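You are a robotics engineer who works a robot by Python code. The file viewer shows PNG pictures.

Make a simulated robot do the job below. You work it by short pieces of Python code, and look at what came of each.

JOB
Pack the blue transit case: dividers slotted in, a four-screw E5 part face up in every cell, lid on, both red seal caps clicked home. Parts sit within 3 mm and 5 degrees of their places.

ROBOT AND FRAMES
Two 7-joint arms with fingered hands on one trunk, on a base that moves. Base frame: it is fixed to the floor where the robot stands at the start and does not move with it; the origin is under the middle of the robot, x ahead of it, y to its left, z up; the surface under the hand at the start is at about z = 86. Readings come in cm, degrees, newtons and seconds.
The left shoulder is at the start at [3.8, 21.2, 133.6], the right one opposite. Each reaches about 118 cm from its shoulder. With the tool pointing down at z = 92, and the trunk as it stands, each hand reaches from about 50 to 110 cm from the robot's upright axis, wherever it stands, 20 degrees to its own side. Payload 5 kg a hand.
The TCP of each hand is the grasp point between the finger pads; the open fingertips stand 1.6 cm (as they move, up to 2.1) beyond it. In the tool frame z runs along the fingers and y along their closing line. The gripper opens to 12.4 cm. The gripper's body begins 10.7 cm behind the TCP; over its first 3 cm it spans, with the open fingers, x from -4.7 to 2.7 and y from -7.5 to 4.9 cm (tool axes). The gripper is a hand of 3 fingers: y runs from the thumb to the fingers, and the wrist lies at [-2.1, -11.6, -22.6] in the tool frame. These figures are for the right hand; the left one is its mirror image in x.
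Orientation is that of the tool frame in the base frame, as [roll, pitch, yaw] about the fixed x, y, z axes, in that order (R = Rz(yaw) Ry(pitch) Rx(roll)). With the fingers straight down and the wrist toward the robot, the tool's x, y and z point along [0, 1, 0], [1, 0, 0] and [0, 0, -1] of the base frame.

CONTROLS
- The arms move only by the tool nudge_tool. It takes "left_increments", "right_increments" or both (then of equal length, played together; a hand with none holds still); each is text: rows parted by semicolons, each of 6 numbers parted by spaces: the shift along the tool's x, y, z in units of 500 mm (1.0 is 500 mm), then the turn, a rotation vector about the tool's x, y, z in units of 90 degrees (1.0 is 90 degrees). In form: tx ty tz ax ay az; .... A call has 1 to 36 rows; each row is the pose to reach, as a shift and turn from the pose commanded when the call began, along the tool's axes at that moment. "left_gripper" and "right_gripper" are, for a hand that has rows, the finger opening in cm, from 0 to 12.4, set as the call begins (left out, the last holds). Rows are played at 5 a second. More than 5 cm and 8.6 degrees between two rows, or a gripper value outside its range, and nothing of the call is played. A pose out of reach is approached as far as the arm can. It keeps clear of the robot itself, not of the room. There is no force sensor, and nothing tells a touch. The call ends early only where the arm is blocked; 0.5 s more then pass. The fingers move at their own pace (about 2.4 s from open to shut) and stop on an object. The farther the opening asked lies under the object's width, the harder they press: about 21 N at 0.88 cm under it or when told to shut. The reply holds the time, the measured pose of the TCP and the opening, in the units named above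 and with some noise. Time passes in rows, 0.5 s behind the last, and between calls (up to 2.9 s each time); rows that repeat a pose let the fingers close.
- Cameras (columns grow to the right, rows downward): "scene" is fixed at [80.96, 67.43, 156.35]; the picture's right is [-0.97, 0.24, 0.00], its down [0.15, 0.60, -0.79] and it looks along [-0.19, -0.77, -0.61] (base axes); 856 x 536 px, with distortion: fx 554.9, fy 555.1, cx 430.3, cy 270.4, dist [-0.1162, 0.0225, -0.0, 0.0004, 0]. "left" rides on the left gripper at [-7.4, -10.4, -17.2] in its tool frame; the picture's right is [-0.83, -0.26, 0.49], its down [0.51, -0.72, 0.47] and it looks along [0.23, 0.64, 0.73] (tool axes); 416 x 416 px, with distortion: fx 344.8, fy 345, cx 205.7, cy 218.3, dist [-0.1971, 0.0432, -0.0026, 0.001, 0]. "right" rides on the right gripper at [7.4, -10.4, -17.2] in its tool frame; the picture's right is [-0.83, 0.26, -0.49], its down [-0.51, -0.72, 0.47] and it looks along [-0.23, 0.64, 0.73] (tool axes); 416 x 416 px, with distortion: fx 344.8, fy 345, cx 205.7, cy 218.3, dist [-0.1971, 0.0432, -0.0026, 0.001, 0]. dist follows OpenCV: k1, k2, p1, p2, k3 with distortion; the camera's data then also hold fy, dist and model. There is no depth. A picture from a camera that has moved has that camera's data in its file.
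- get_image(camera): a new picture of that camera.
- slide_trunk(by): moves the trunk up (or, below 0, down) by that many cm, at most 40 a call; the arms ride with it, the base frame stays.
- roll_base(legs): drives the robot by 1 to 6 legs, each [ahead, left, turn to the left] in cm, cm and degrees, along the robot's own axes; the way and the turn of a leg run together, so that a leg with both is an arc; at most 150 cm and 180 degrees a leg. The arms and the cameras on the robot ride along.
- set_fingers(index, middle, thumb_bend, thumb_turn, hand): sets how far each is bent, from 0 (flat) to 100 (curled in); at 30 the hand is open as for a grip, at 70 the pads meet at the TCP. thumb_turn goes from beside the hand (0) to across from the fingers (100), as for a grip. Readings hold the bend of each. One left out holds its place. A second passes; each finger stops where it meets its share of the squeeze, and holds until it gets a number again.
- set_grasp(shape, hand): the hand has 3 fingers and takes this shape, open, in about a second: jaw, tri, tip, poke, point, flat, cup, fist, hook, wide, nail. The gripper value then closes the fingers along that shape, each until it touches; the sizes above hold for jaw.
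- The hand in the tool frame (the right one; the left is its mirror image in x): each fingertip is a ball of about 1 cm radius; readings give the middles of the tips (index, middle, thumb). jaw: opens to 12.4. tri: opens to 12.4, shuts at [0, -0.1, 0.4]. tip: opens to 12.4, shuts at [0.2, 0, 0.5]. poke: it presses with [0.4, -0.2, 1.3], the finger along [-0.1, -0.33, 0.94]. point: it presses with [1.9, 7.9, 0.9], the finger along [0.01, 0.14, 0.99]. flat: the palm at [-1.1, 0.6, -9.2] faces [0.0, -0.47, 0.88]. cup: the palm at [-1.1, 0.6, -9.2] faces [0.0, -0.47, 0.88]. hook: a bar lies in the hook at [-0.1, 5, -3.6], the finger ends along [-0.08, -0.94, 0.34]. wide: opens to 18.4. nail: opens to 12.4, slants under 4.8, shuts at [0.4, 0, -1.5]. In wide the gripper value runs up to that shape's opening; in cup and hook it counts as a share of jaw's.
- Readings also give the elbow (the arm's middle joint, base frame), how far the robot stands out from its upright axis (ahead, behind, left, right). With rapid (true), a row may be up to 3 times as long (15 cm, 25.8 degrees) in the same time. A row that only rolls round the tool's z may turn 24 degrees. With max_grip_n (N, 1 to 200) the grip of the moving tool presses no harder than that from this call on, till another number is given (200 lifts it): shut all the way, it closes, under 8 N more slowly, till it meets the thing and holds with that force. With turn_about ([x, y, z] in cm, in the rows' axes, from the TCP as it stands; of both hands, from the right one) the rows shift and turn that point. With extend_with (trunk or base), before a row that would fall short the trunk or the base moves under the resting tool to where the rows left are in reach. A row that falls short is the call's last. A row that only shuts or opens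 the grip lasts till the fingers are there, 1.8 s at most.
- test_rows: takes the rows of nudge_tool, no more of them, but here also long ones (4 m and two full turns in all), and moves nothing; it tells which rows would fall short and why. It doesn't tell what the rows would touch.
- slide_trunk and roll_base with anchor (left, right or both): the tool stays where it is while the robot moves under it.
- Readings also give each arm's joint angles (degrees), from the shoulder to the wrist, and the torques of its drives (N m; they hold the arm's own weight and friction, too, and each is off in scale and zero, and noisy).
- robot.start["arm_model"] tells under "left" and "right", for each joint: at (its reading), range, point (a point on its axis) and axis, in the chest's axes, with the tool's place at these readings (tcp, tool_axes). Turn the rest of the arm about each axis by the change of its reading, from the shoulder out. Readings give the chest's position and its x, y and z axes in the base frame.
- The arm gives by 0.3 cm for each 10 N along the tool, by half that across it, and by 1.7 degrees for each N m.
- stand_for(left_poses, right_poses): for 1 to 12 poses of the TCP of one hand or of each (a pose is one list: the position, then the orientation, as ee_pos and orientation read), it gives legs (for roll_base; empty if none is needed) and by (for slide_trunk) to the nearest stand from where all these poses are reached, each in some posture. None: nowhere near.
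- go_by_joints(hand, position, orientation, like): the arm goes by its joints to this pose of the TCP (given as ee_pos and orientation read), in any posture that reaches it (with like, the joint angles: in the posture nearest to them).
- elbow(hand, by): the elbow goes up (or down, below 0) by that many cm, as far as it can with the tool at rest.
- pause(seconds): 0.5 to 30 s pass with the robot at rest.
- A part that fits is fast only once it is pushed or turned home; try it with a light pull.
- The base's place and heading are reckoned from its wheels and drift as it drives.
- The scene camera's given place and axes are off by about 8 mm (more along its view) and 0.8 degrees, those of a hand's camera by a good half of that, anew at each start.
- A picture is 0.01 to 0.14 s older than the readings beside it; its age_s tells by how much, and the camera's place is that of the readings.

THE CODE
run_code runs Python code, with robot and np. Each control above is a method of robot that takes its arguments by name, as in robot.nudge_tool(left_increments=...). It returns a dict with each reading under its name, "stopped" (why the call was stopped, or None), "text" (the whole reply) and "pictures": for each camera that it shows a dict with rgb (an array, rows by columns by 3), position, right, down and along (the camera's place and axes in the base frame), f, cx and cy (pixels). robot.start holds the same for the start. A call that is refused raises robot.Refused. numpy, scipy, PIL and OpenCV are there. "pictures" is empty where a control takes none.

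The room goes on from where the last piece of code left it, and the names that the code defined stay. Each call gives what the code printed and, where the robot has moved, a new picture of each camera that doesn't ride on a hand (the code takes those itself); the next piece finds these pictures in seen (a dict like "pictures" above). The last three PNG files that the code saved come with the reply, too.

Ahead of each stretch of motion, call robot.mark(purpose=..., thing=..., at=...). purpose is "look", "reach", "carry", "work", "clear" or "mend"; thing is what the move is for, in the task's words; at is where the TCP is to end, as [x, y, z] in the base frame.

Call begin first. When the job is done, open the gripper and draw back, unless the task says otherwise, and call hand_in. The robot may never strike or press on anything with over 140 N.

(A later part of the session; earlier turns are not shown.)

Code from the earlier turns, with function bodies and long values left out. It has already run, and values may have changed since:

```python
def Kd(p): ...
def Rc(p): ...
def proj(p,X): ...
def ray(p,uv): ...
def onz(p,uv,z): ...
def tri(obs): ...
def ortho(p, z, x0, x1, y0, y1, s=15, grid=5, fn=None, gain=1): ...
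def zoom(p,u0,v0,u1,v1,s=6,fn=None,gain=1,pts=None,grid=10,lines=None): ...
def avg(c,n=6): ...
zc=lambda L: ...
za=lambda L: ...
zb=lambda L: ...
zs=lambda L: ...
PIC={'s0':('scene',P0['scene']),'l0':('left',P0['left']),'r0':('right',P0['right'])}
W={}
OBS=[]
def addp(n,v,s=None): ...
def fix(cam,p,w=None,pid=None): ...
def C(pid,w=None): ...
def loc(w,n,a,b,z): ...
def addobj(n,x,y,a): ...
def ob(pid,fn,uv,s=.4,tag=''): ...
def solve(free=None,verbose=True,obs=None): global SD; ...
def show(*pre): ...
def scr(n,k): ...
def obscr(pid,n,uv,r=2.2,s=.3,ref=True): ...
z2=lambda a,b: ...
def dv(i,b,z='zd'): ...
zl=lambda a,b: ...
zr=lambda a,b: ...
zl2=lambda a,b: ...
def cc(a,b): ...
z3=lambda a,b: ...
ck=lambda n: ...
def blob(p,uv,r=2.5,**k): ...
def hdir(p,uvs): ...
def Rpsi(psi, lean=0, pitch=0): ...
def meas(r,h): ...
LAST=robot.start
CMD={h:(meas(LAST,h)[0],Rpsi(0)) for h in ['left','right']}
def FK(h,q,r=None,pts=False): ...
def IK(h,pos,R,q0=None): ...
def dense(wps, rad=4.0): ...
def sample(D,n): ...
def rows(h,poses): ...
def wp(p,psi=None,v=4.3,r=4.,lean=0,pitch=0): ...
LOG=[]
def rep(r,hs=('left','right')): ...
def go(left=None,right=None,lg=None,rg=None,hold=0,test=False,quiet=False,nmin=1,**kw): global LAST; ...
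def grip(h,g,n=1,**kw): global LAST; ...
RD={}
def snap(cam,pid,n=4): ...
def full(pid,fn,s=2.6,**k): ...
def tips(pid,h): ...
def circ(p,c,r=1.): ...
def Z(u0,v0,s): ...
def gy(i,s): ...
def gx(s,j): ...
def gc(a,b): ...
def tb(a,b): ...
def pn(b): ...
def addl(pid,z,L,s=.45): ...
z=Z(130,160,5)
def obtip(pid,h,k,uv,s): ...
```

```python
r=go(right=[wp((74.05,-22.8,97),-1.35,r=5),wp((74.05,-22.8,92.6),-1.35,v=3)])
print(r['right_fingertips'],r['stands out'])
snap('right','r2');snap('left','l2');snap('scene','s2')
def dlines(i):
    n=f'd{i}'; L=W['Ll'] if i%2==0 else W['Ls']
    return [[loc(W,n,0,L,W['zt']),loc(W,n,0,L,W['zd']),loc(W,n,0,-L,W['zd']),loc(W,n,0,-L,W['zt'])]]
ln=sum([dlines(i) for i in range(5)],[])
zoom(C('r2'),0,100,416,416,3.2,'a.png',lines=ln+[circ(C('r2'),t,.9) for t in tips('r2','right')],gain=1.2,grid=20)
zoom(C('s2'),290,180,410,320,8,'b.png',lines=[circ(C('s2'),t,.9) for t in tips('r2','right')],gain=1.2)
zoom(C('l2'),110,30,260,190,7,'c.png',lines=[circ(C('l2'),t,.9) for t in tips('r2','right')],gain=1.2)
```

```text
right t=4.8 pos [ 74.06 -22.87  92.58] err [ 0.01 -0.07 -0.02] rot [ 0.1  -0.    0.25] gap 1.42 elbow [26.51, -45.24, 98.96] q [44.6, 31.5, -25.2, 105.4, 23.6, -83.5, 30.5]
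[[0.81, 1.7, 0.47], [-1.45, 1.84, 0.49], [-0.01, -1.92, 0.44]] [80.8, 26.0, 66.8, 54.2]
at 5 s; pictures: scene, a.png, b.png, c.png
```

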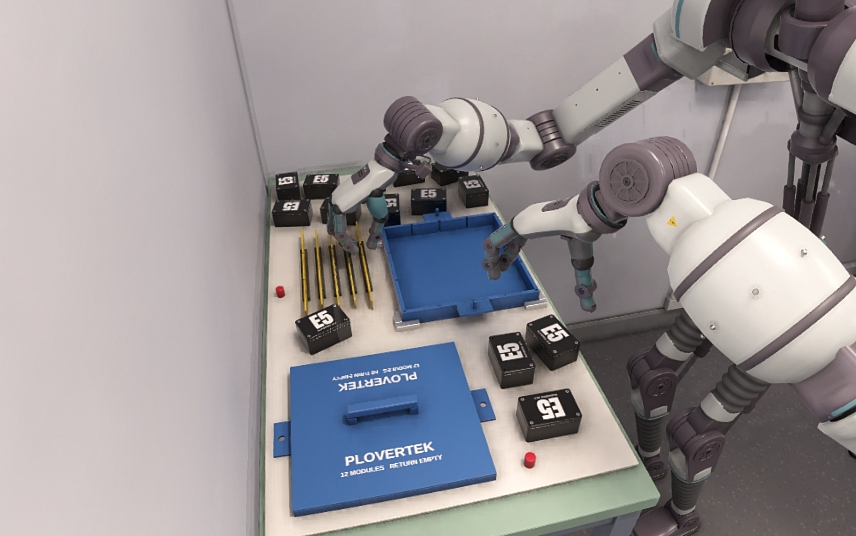

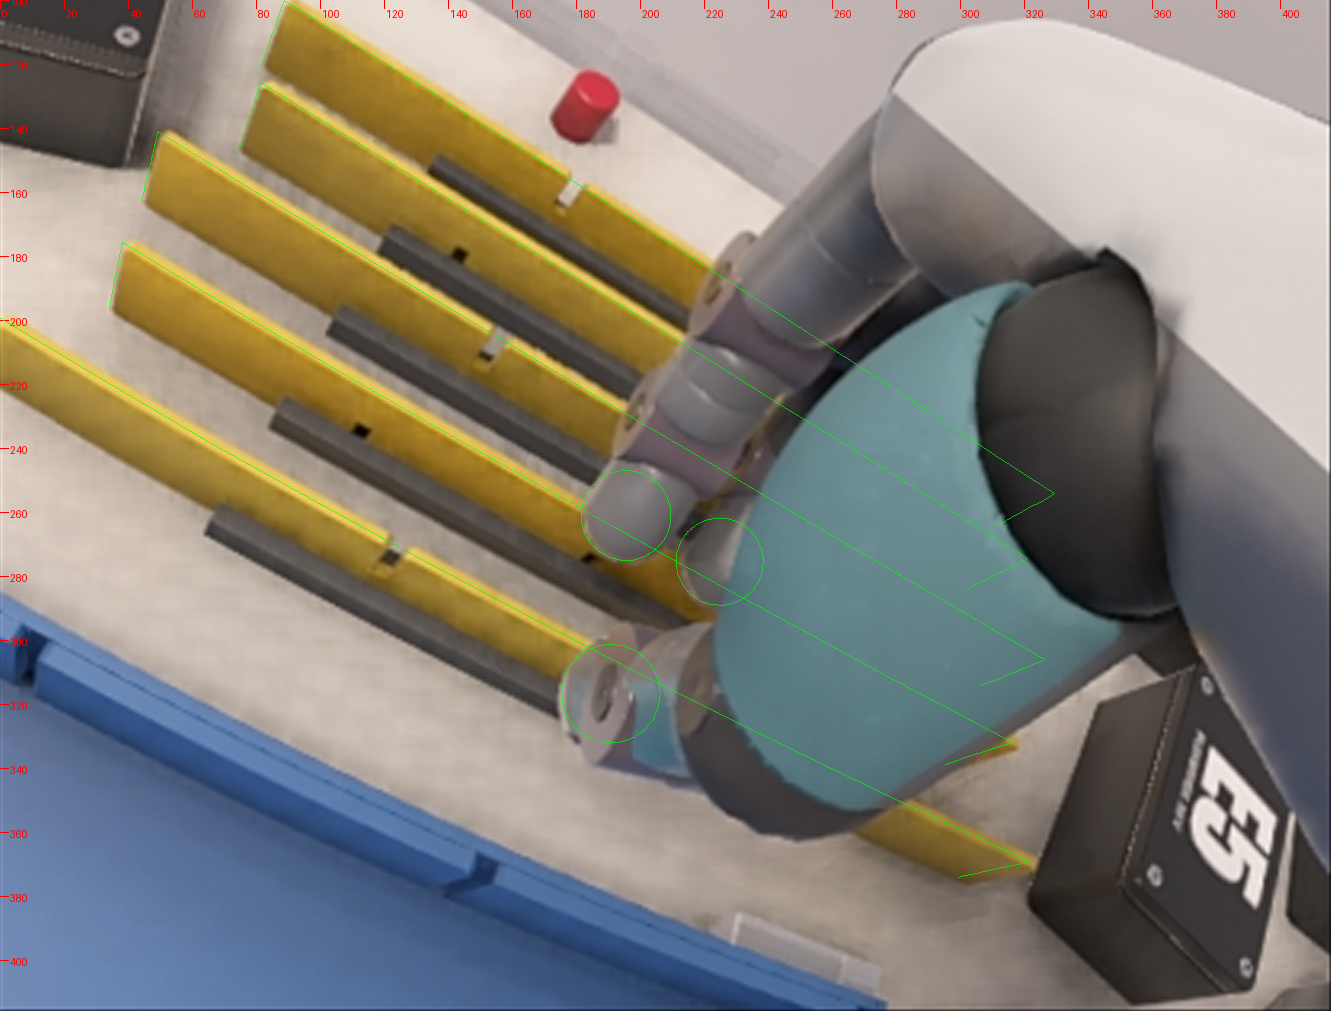

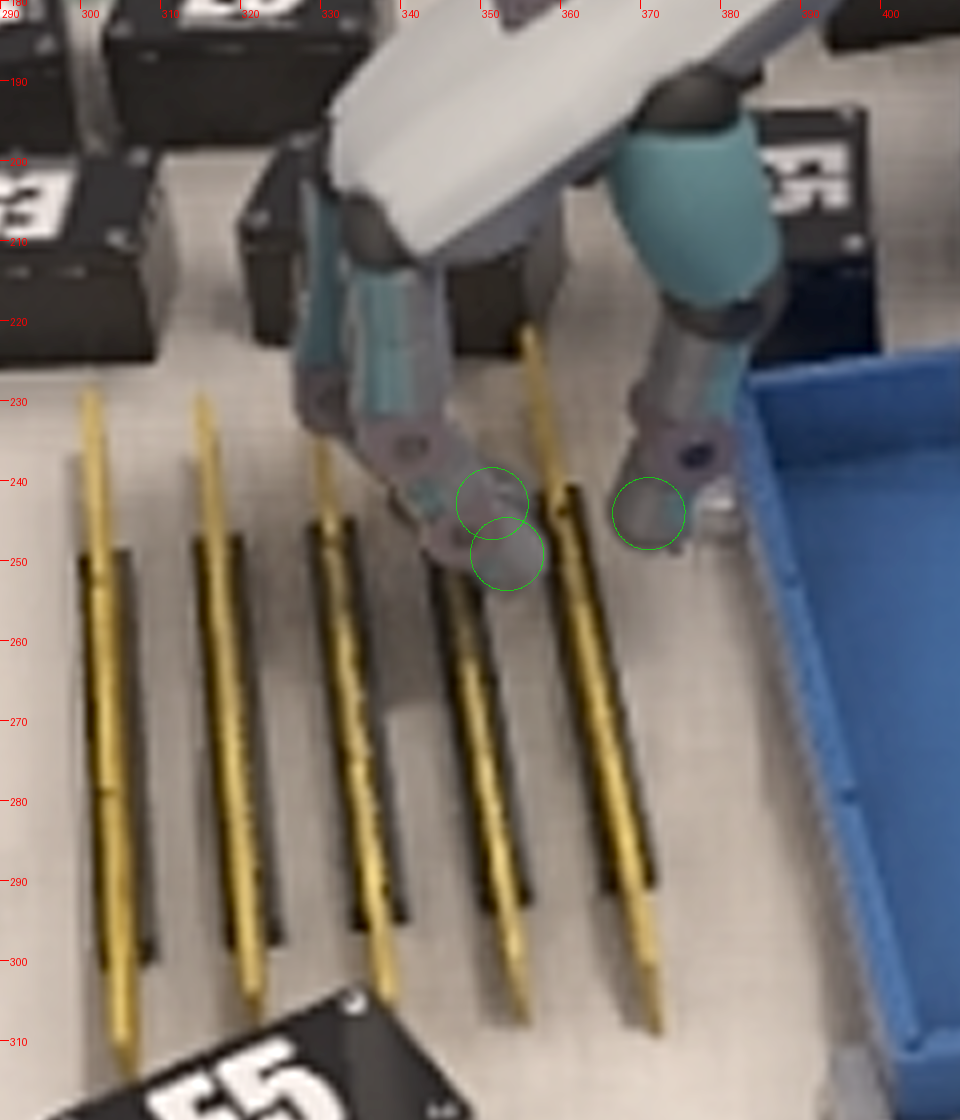

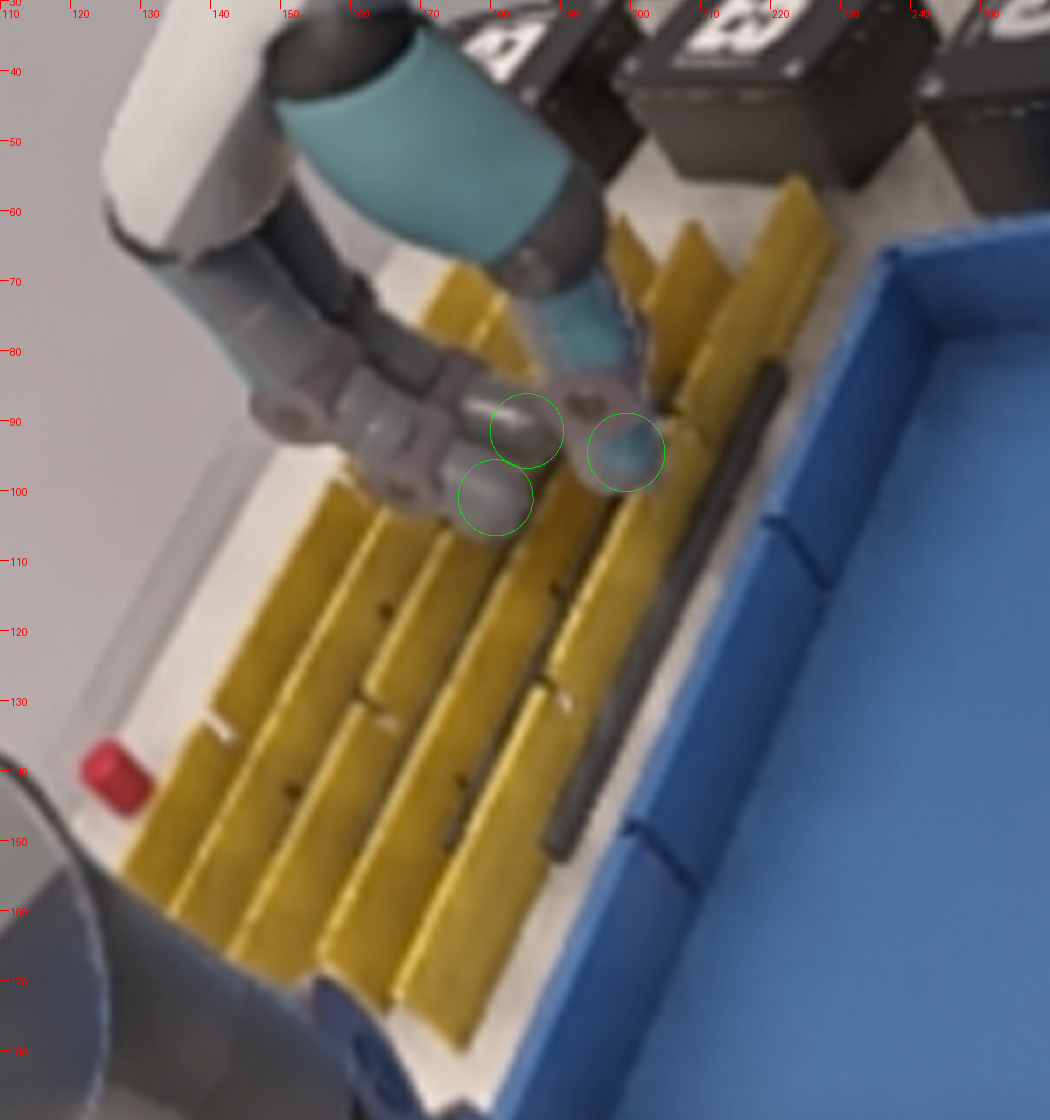

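```python
zoom(C('r2'),0,90,200,320,6,'a.png',gain=1.2)
zoom(C('r2'),120,290,416,416,4.8,'b.png',gain=1.2)
```

```text
at 5 s; pictures: a.png, b.png
```

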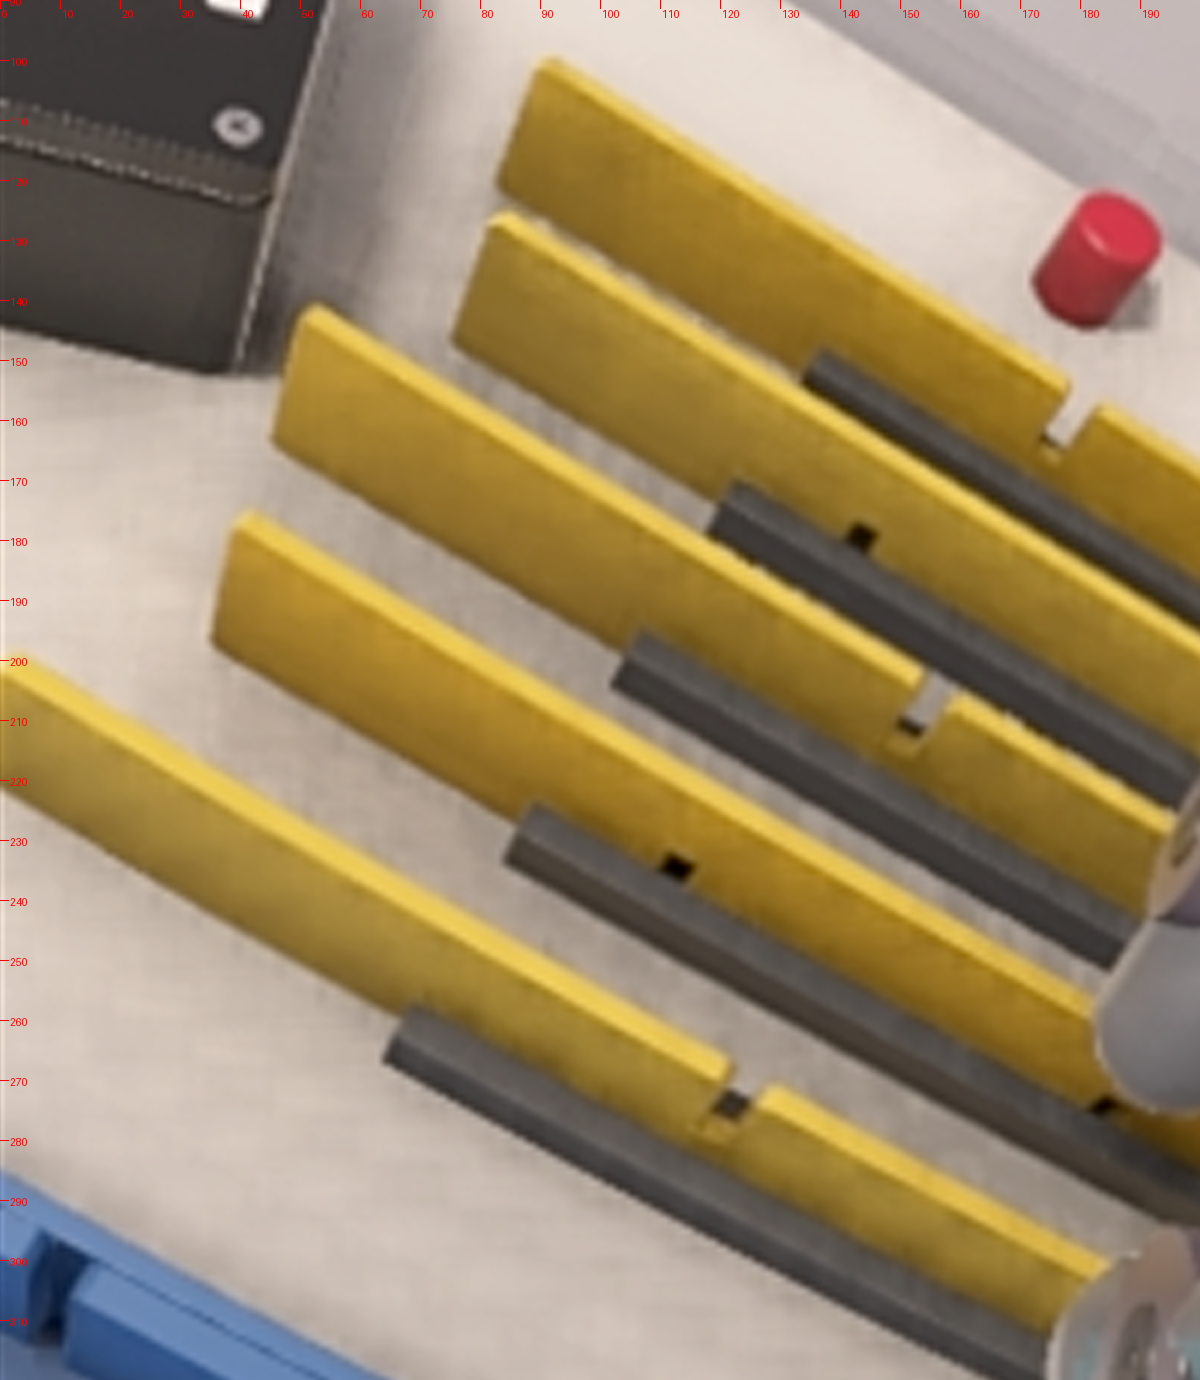

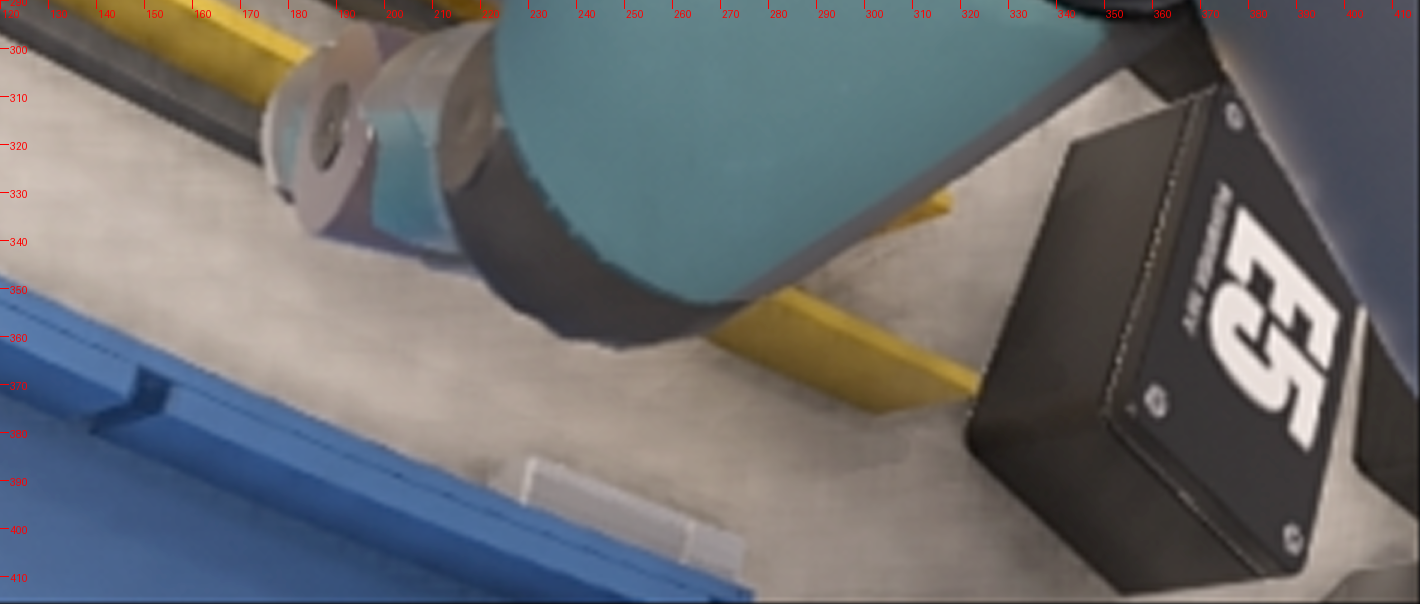

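```python
z=Z(0,90,6); addp('th',.15,.1)
def dvb(i,b): return lambda w: loc(w,f'd{i}',-w['th'],b*(w['Ll'] if i%2==0 else w['Ls']),w['zt'])
OBS[:]=[o for o in OBS if not (o[4].endswith('b') and o[4][0]=='d') and not (o[0]=='r1' and o[3]==1.)]
addl('r2',z,[(dv(4,1),(546,60)),(dv(3,1),(498,214)),(dv(2,1),(310,307)),(dv(1,1),(242,515)),(dv(4,.5),(1083,398)),(dv(2,.5),(938,687)),(dv(0,.5),(747,1078)),(ck('cap1'),(1118,228)),(gx(1,1),(62,1262))])
addl('r2',z,[(dvb(4,1),(497,185)),(dvb(3,1),(452,341)),(dvb(2,1),(269,441)),(dvb(1,1),(210,645))],.5)
obscr('r2','J',z(238,126),r=4.2)
zq=Z(120,290,4.8)
addl('r2',zq,[(gx(1,-1),(150,391)),(cc(1,-1),(754,593)),(dv(1,-1),(951,201))]); addl('r2',zq,[(dvb(0,-1),(873,414))],.6)
for q in [(1234,115),(1155,402),(1292,539)]: obscr('r2','C',zq(*q),ref=False,s=.35)
zz=Z(0,60,6)
addl('r1',zz,[(dvb(0,1),(34,421)),(dvb(1,1),(154,360)),(dvb(2,1),(195,264)),(dvb(0,-1),(1110,1060)),(dvb(1,-1),(1113,938)),(dvb(2,-1),(1183,870))],.6)
RD['s2']=RD['l2']=RD['r2']
obtip('r2','right',0,(196.3,260.6),1.3)
obtip('s2','right',0,Z(290,180,8)(506,557),.6);obtip('s2','right',2,Z(290,180,8)(655,516),.6)
# left hand has not moved: same pose as l1
PIC['l2']=('left',dict(PIC['l1'][1],rgb=PIC['l2'][1]['rgb']))
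for k,q in [(0,(490,503)),(2,(620,455))]:
    X=tips('r2','right')[k]; ob('l1',lambda w,X=X:X,Z(110,30,7)(*q),.8,'rtip')
solve(); show('scene','left','right'); show('z','sa','sb','Ll','Ls','p','h','case','cap','t'); show('d')
p=C('r2')
def onx(p,uv,n,a):
    v=ray(p,uv)[0]; th=np.radians(W[n+'_a']); nn=np.array([np.cos(th),np.sin(th),0]); o=loc(W,n,a,0,0); return p['position']+v*((o-p['position'])@nn)/(v@nn)
def unloc(n,X):
    th=np.radians(W[n+'_a']); d=np.array(X)[...,:2]-[W[n+'_x'],W[n+'_y']]; return np.stack([d[...,0]*np.cos(th)+d[...,1]*np.sin(th),-d[...,0]*np.sin(th)+d[...,1]*np.cos(th),np.array(X)[...,2]],-1).round(2)
print('rail top',onx(p,z(537,800),'d1',-.2),'rail foot',unloc('d1',onz(p,z(503,862),W['zt'])))
print('thick',unloc('d0',onz(p,[z(400,872),z(400,903),z(737,1062),z(721,1082),z(776,1083),z(757,1100)],W['zd'])))
print('notch floor',onx(p,z(712,1137),'d0',-.15), 'short notch top',onx(p,z(680,853),'d1',-.15))
print('groove',unloc('case',onz(p,[zq(138,366),zq(172,378),zq(163,413),zq(130,402),zq(300,418),zq(300,440),zq(300,476)],W['zc'])))
print('groove',unloc('case',onz(p,[z(45,1235),z(105,1264),z(77,1294),z(18,1262),z(200,1283),z(200,1313),z(200,1357)],W['zc'])))
print('floor',onx(p,z(66,1349),'case',W['hx']-.7))
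```

```text
s0 71 rms 0.29; l0 21 rms 0.28; r0 51 rms 0.22; l1 33 rms 0.53; r1 43 rms 0.52; s1 2 rms 0.37; r2 22 rms 0.28; s2 2 rms 0.39; 
worst [('r1', 'tip2', [2.7, -3.0]), ('l1', 'tip1', [0.1, 2.4]), ('l1', 'tip0', [1.8, 0.6]), ('l1', 'm(836, 513)', [1.5, 0.3]), ('l1', 'm(630, 680)', [-1.0, -0.7]), ('r2', 'tip0', [1.1, 0.2])]
scene_t0=0.42±0.19, scene_r0=-0.53±0.07, scene_t1=-0.14±0.13, scene_r1=-0.85±0.10, scene_t2=0.73±0.17, scene_r2=0.63±0.06, left_t0=0.31±0.09, left_r0=0.06±0.10, left_t1=-0.42±0.08, left_r1=0.19±0.12, left_t2=-1.03±0.10, left_r2=0.23±0.09, right_t0=0.47±0.06, right_r0=-0.27±0.09, right_t1=0.04±0.06, right_r1=0.24±0.09, right_t2=0.44±0.08, right_r2=0.45±0.08
zs=90.96±0.06, sa=3.48±0.01, sb=2.13±0.01, zt=87.06±0.09, zd=89.52±0.07, Ll=13.33±0.03, Ls=12.34±0.03, py=8.78±0.02, px=6.10±0.03, case_x=56.66±0.05, case_y=-17.43±0.05, case_a=-1.47±0.08, hx=12.70±0.03, hy=13.70±0.03, zc=90.15±0.07, cap1_x=90.95±0.10, cap1_y=-18.17±0.07, cap1_a=0.00±30.00, zk=88.69±0.10, tw=0.47±0.02, pin=15.39±0.04, zp=91.85±0.08, tab=16.62±0.04, tabw=3.02±0.03, zf=86.80±1.00, th=0.19±0.04
d0_x=74.10±0.05, d0_y=-22.82±0.06, d0_a=-1.35±0.15, d1_x=77.08±0.06, d1_y=-22.91±0.06, d1_a=-1.34±0.13, d2_x=80.08±0.06, d2_y=-22.95±0.06, d2_a=-1.55±0.15, d3_x=83.05±0.07, d3_y=-23.05±0.06, d3_a=-1.61±0.17, d4_x=86.03±0.07, d4_y=-23.12±0.06, d4_a=-1.61±0.16
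rail top [ 77.06371169 -14.97419142  87.76530691] rail foot [-0.77  7.93 87.06]
thick [[ 0.13  8.65 89.52]
 [-0.18  8.48 89.52]
 [ 0.11  4.56 89.52]
 [-0.19  4.62 89.52]
 [ 0.12  4.08 89.52]
 [-0.17  4.19 89.52]]
notch floor [ 74.04851788 -18.527674    88.12335898] short notch top [ 77.07195825 -16.75763572  88.25771209]
groove [[12.43 -4.13 90.15]
 [12.46 -4.59 90.15]
 [12.02 -4.63 90.15]
 [11.99 -4.19 90.15]
 [12.65 -6.34 90.15]
 [12.39 -6.43 90.15]
 [11.97 -6.57 90.15]]
groove [[12.38  4.63 90.15]
 [12.41  4.04 90.15]
 [12.05  4.11 90.15]
 [12.04  4.71 90.15]
 [12.69  3.22 90.15]
 [12.44  3.09 90.15]
 [12.09  2.89 90.15]]
floor [ 68.76765646 -13.57316753  88.16533969]
at 5 s; pictures: none, as the robot has not moved
```

```python
def status(h):
    r=LAST; print('tips',r[h+'_fingertips'],'tq',r[h+'_joint torques'])
c=loc(W,'d0',-.08,0.05,89.35)
go(right=[wp(c+[0,0,2],-1.5,v=.9,r=.5),wp(c,-1.5,v=.9)],rg=0.85); status('right')
grip('right',0,max_grip_n=15); status('right')
snap('right','r3');snap('scene','s3')
zoom(C('r3'),0,150,416,416,3.2,'a.png',gain=1.2,grid=20)
zoom(C('s3'),290,180,410,320,8,'b.png',gain=1.2)
```

```text
right t=6.1 pos [ 73.97 -22.72  89.94] err [-0.05  0.05  0.59] rot [-0.22 -0.69 -0.2 ] gap 0.97 elbow [25.21, -44.78, 97.84] q [42.6, 31.1, -25.7, 104.0, 21.3, -80.3, 31.0]
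tips [[0.76, 1.39, 0.47], [-1.55, 1.37, 0.45], [0.03, -1.52, 0.34]] tq [31.43, 12.3, 11.57, 6.82, 0.42, -0.3, 0.12]
right t=7.4 pos [ 74.15 -22.75  89.66] err [0.13 0.02 0.31] rot [-0.12 -0.7   0.1 ] gap 0.23 elbow [25.59, -44.33, 97.61] q [42.7, 31.1, -25.8, 104.0, 21.3, -80.2, 30.9]
tips [[0.82, 0.84, 0.38], [-1.65, 0.9, 0.37], [-0.01, -0.93, 0.31]] [70.0, 70.0, 69.0, 100.0]
tips [[0.82, 0.84, 0.38], [-1.65, 0.9, 0.37], [-0.01, -0.93, 0.31]] tq [31.83, 13.9, 12.54, 6.36, 0.2, -0.46, -0.17]
at 7 s; pictures: scene, a.png, b.png
```

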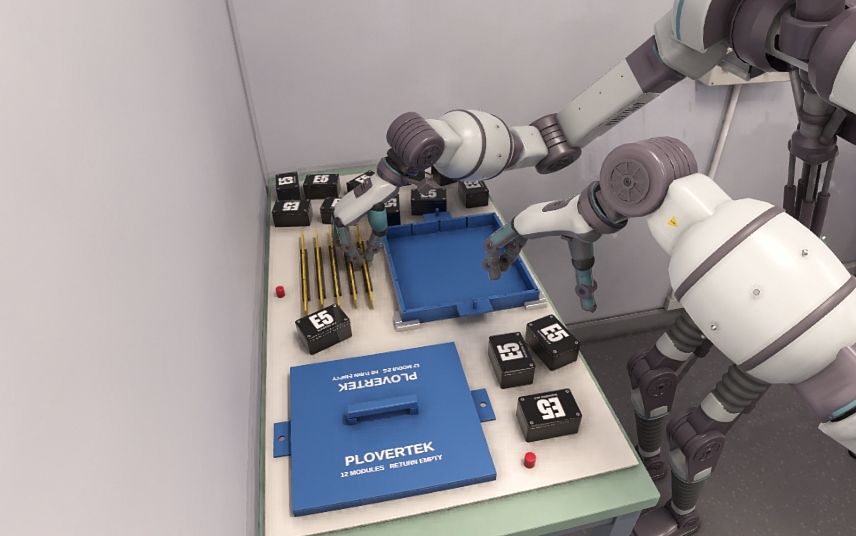

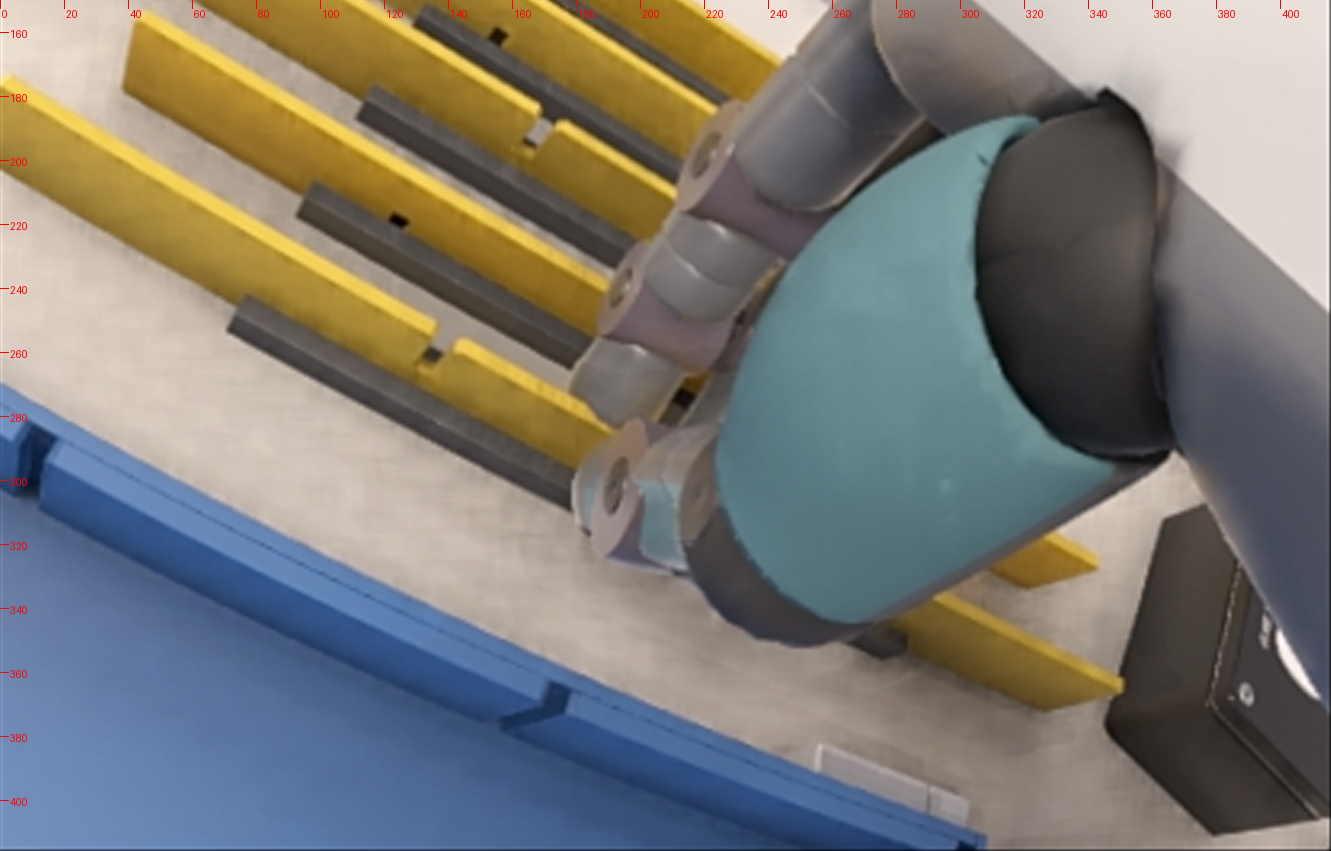

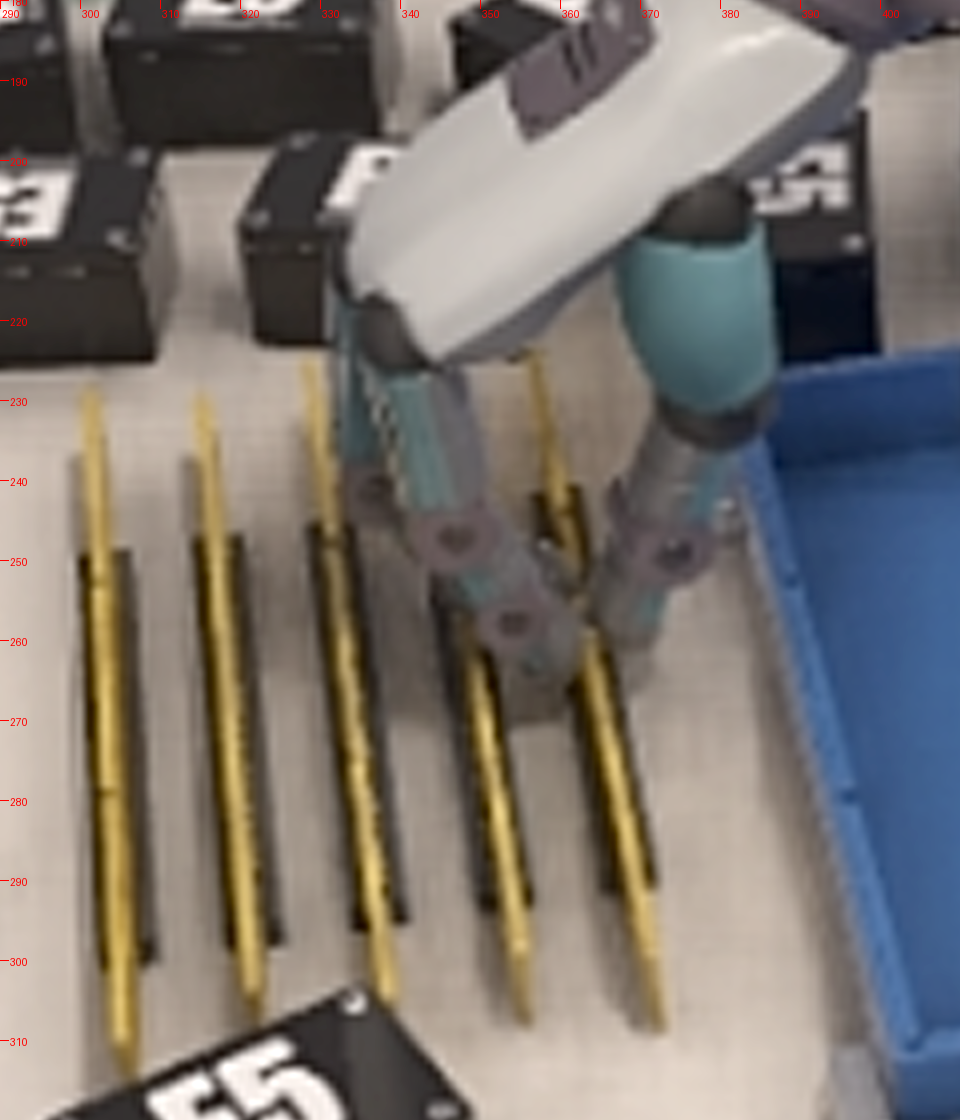

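```python
snap('left','l3'); RD['l3']=RD['r3']
T=tips('r3','right'); print(unloc('d0',T))
zoom(C('r3'),150,220,250,330,10,'a.png',gain=1.2,lines=[circ(C('r3'),t,.9) for t in T]+dlines(0)+dlines(1))
zoom(C('l3'),150,60,230,140,12,'b.png',gain=1.2,lines=[circ(C('l3'),t,.9) for t in T]+dlines(0)+dlines(1))
zoom(C('s3'),335,230,385,280,18,'c.png',gain=1.5,lines=[circ(C('s3'),t,.9) for t in T]+dlines(0)+dlines(1))
for r in LOG: print(r['right_joint torques'],r['right_bend'])
```

```text
[[ 9.000e-01  8.900e-01  8.929e+01]
 [ 9.500e-01 -1.580e+00  8.930e+01]
 [-8.800e-01  6.000e-02  8.934e+01]]
[25.75, 24.33, 17.25, 5.25, -0.17, 0.85, -0.05] [70.0, 66.0, 65.0, 100.0]
[39.67, 13.32, 16.83, 10.35, -0.27, 0.65, -0.01] [65.0, 65.0, 65.0, 100.0]
[31.43, 12.3, 11.57, 6.82, 0.42, -0.3, 0.12] [67.0, 69.0, 66.0, 100.0]
[31.83, 13.9, 12.54, 6.36, 0.2, -0.46, -0.17] [70.0, 70.0, 69.0, 100.0]
at 7 s; pictures: a.png, b.png, c.png
```

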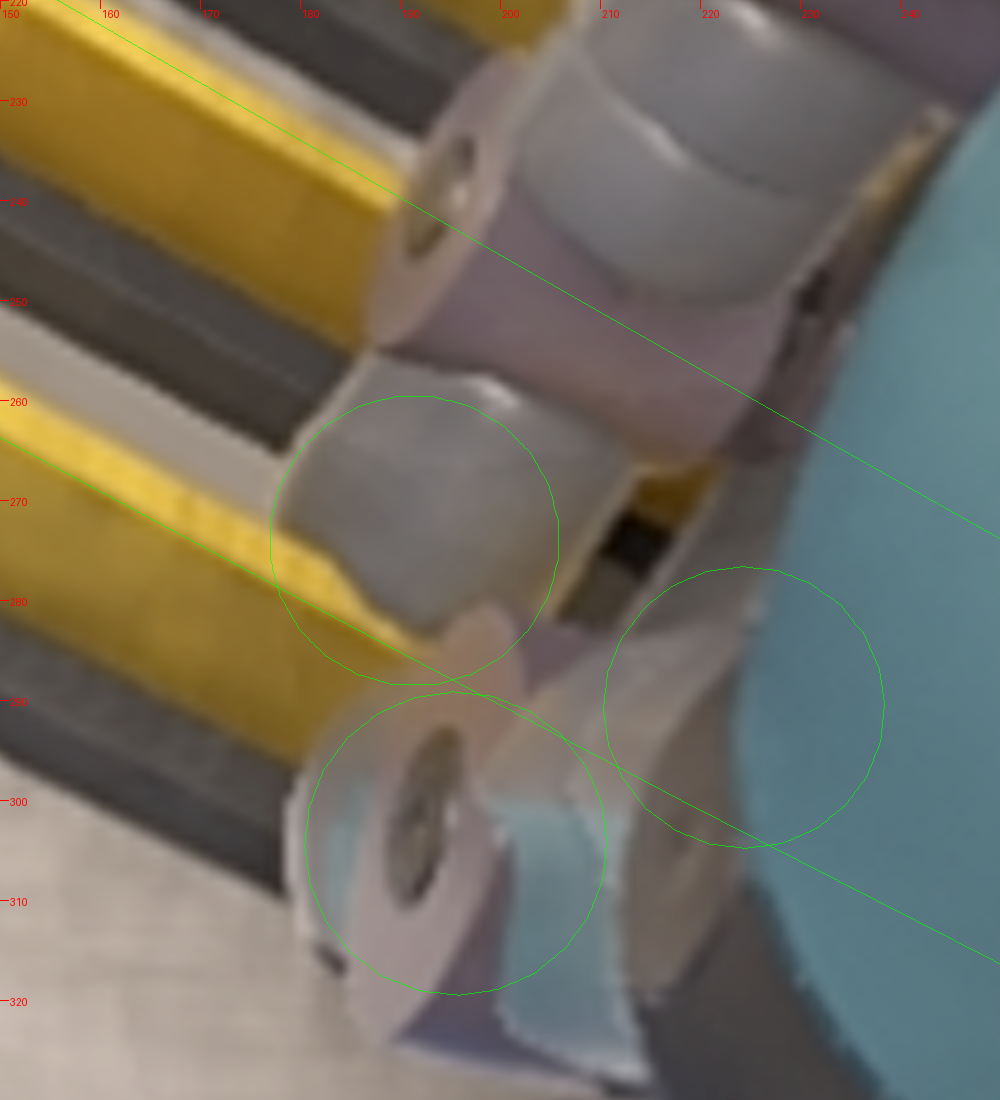

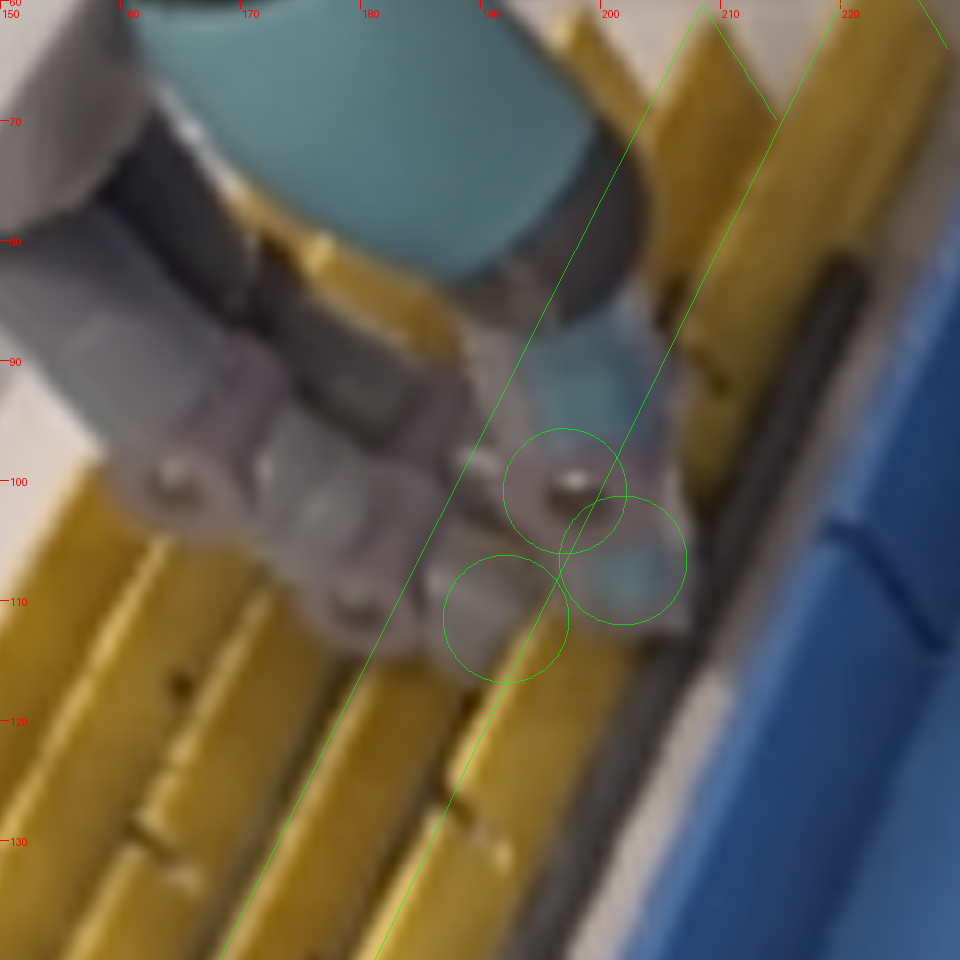

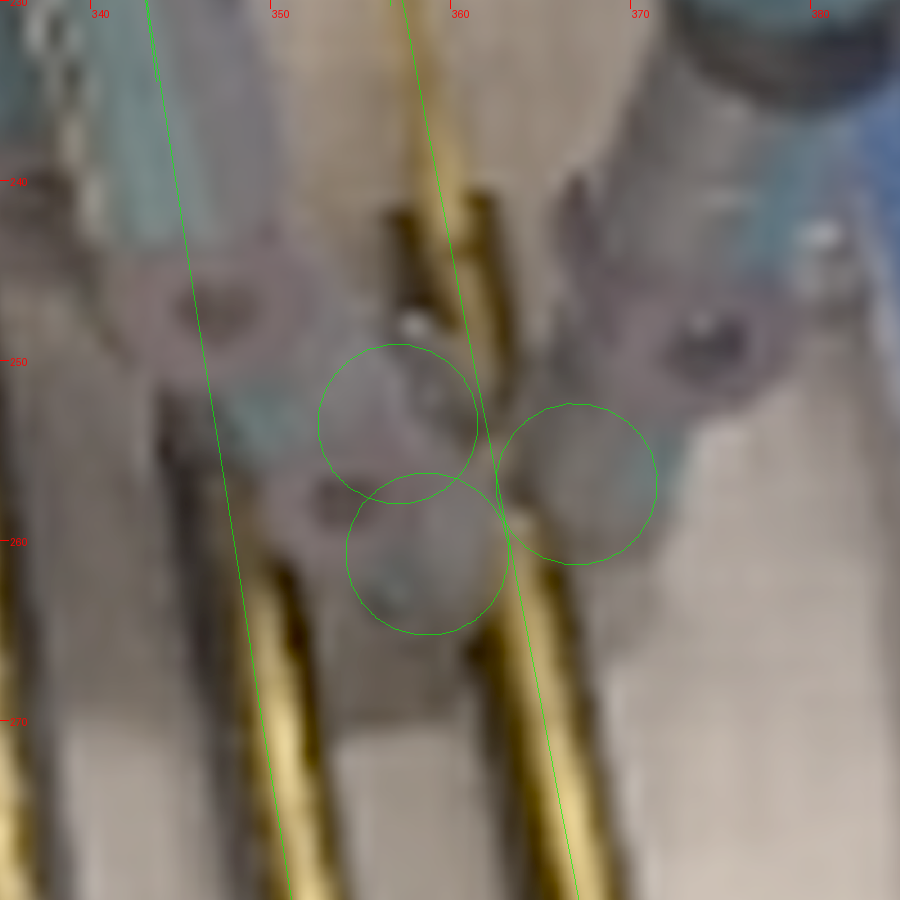

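```python
pT,RT=meas(RD['r3'],'right')
za_,zb_,zc_=Z(150,220,10),Z(150,60,12),Z(335,230,18)
for nm,o in {'DIP':[(C('r3'),za_(441,198)),(C('l3'),zb_(358,607)),(C('s3'),zc_(345,503))],
 'PIP':[(C('r3'),Z(0,150,3.2)(706,156)),(C('l3'),zb_(174,483)),(C('s3'),zc_(218,312))],
 'thumbIP':[(C('r3'),za_(423,817)),(C('l3'),zb_(570,490)),(C('s3'),zc_(708,348))]}.items():
    X,e=tri(o); print(nm,((X-pT)@RT).round(2),e,unloc('d0',X))
```

```text
DIP [ 2.03  1.78 -1.41] [array([-1.5,  1. ]), array([-0.1, -0.2]), array([-0.3, -0.2])] [ 1.82  2.1  91.09]
PIP [ 2.3   2.88 -4.36] [array([-1.4,  0.9]), array([-0.1, -0.1]), array([-0.3, -0.3])] [ 2.88  2.38 94.05]
thumbIP [ 1.34 -2.34 -2.37] [array([-1.8,  0.5]), array([ 0.2, -0.1]), array([-0.4, -0.3])] [-2.31  1.42 92.  ]
at 7 s; pictures: none, as the robot has not moved
```

```python
tg=loc(W,'case',-W['px'],0,94.2)
robot.mark(purpose='carry',thing='long divider',at=[tg[0],tg[1],90])
c=CMD['right'][0]
go(right=[wp(c+[0.05,0,2.5],-1.5,v=1.2,r=.5),wp(c+[0.05,0,7],-1.5,v=3,r=3),wp([tg[0]+2,tg[1],96.3],-1.5,r=2),wp(tg,-1.5,v=2)]); status('right')
snap('right','r4');snap('left','l4');snap('scene','s4')
full('r4','a.png',3); zoom(C('l4'),230,0,416,240,5.5,'b.png',gain=1.2)
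```

```text
right t=10.1 pos [ 50.56 -17.27  94.15] err [-0.01 -0.   -0.05] rot [-0.01 -0.2  -0.1 ] gap 0.23 elbow [13.61, -48.69, 95.23] q [25.5, 36.7, -25.2, 139.2, 15.7, -97.2, 44.1]
tips [[0.82, 0.84, 0.38], [-1.53, 0.79, 0.45], [-0.01, -0.93, 0.31]] tq [21.66, 14.24, 13.78, 7.69, -0.65, 0.68, 0.18]
at 10 s; pictures: scene, a.png, b.png
```

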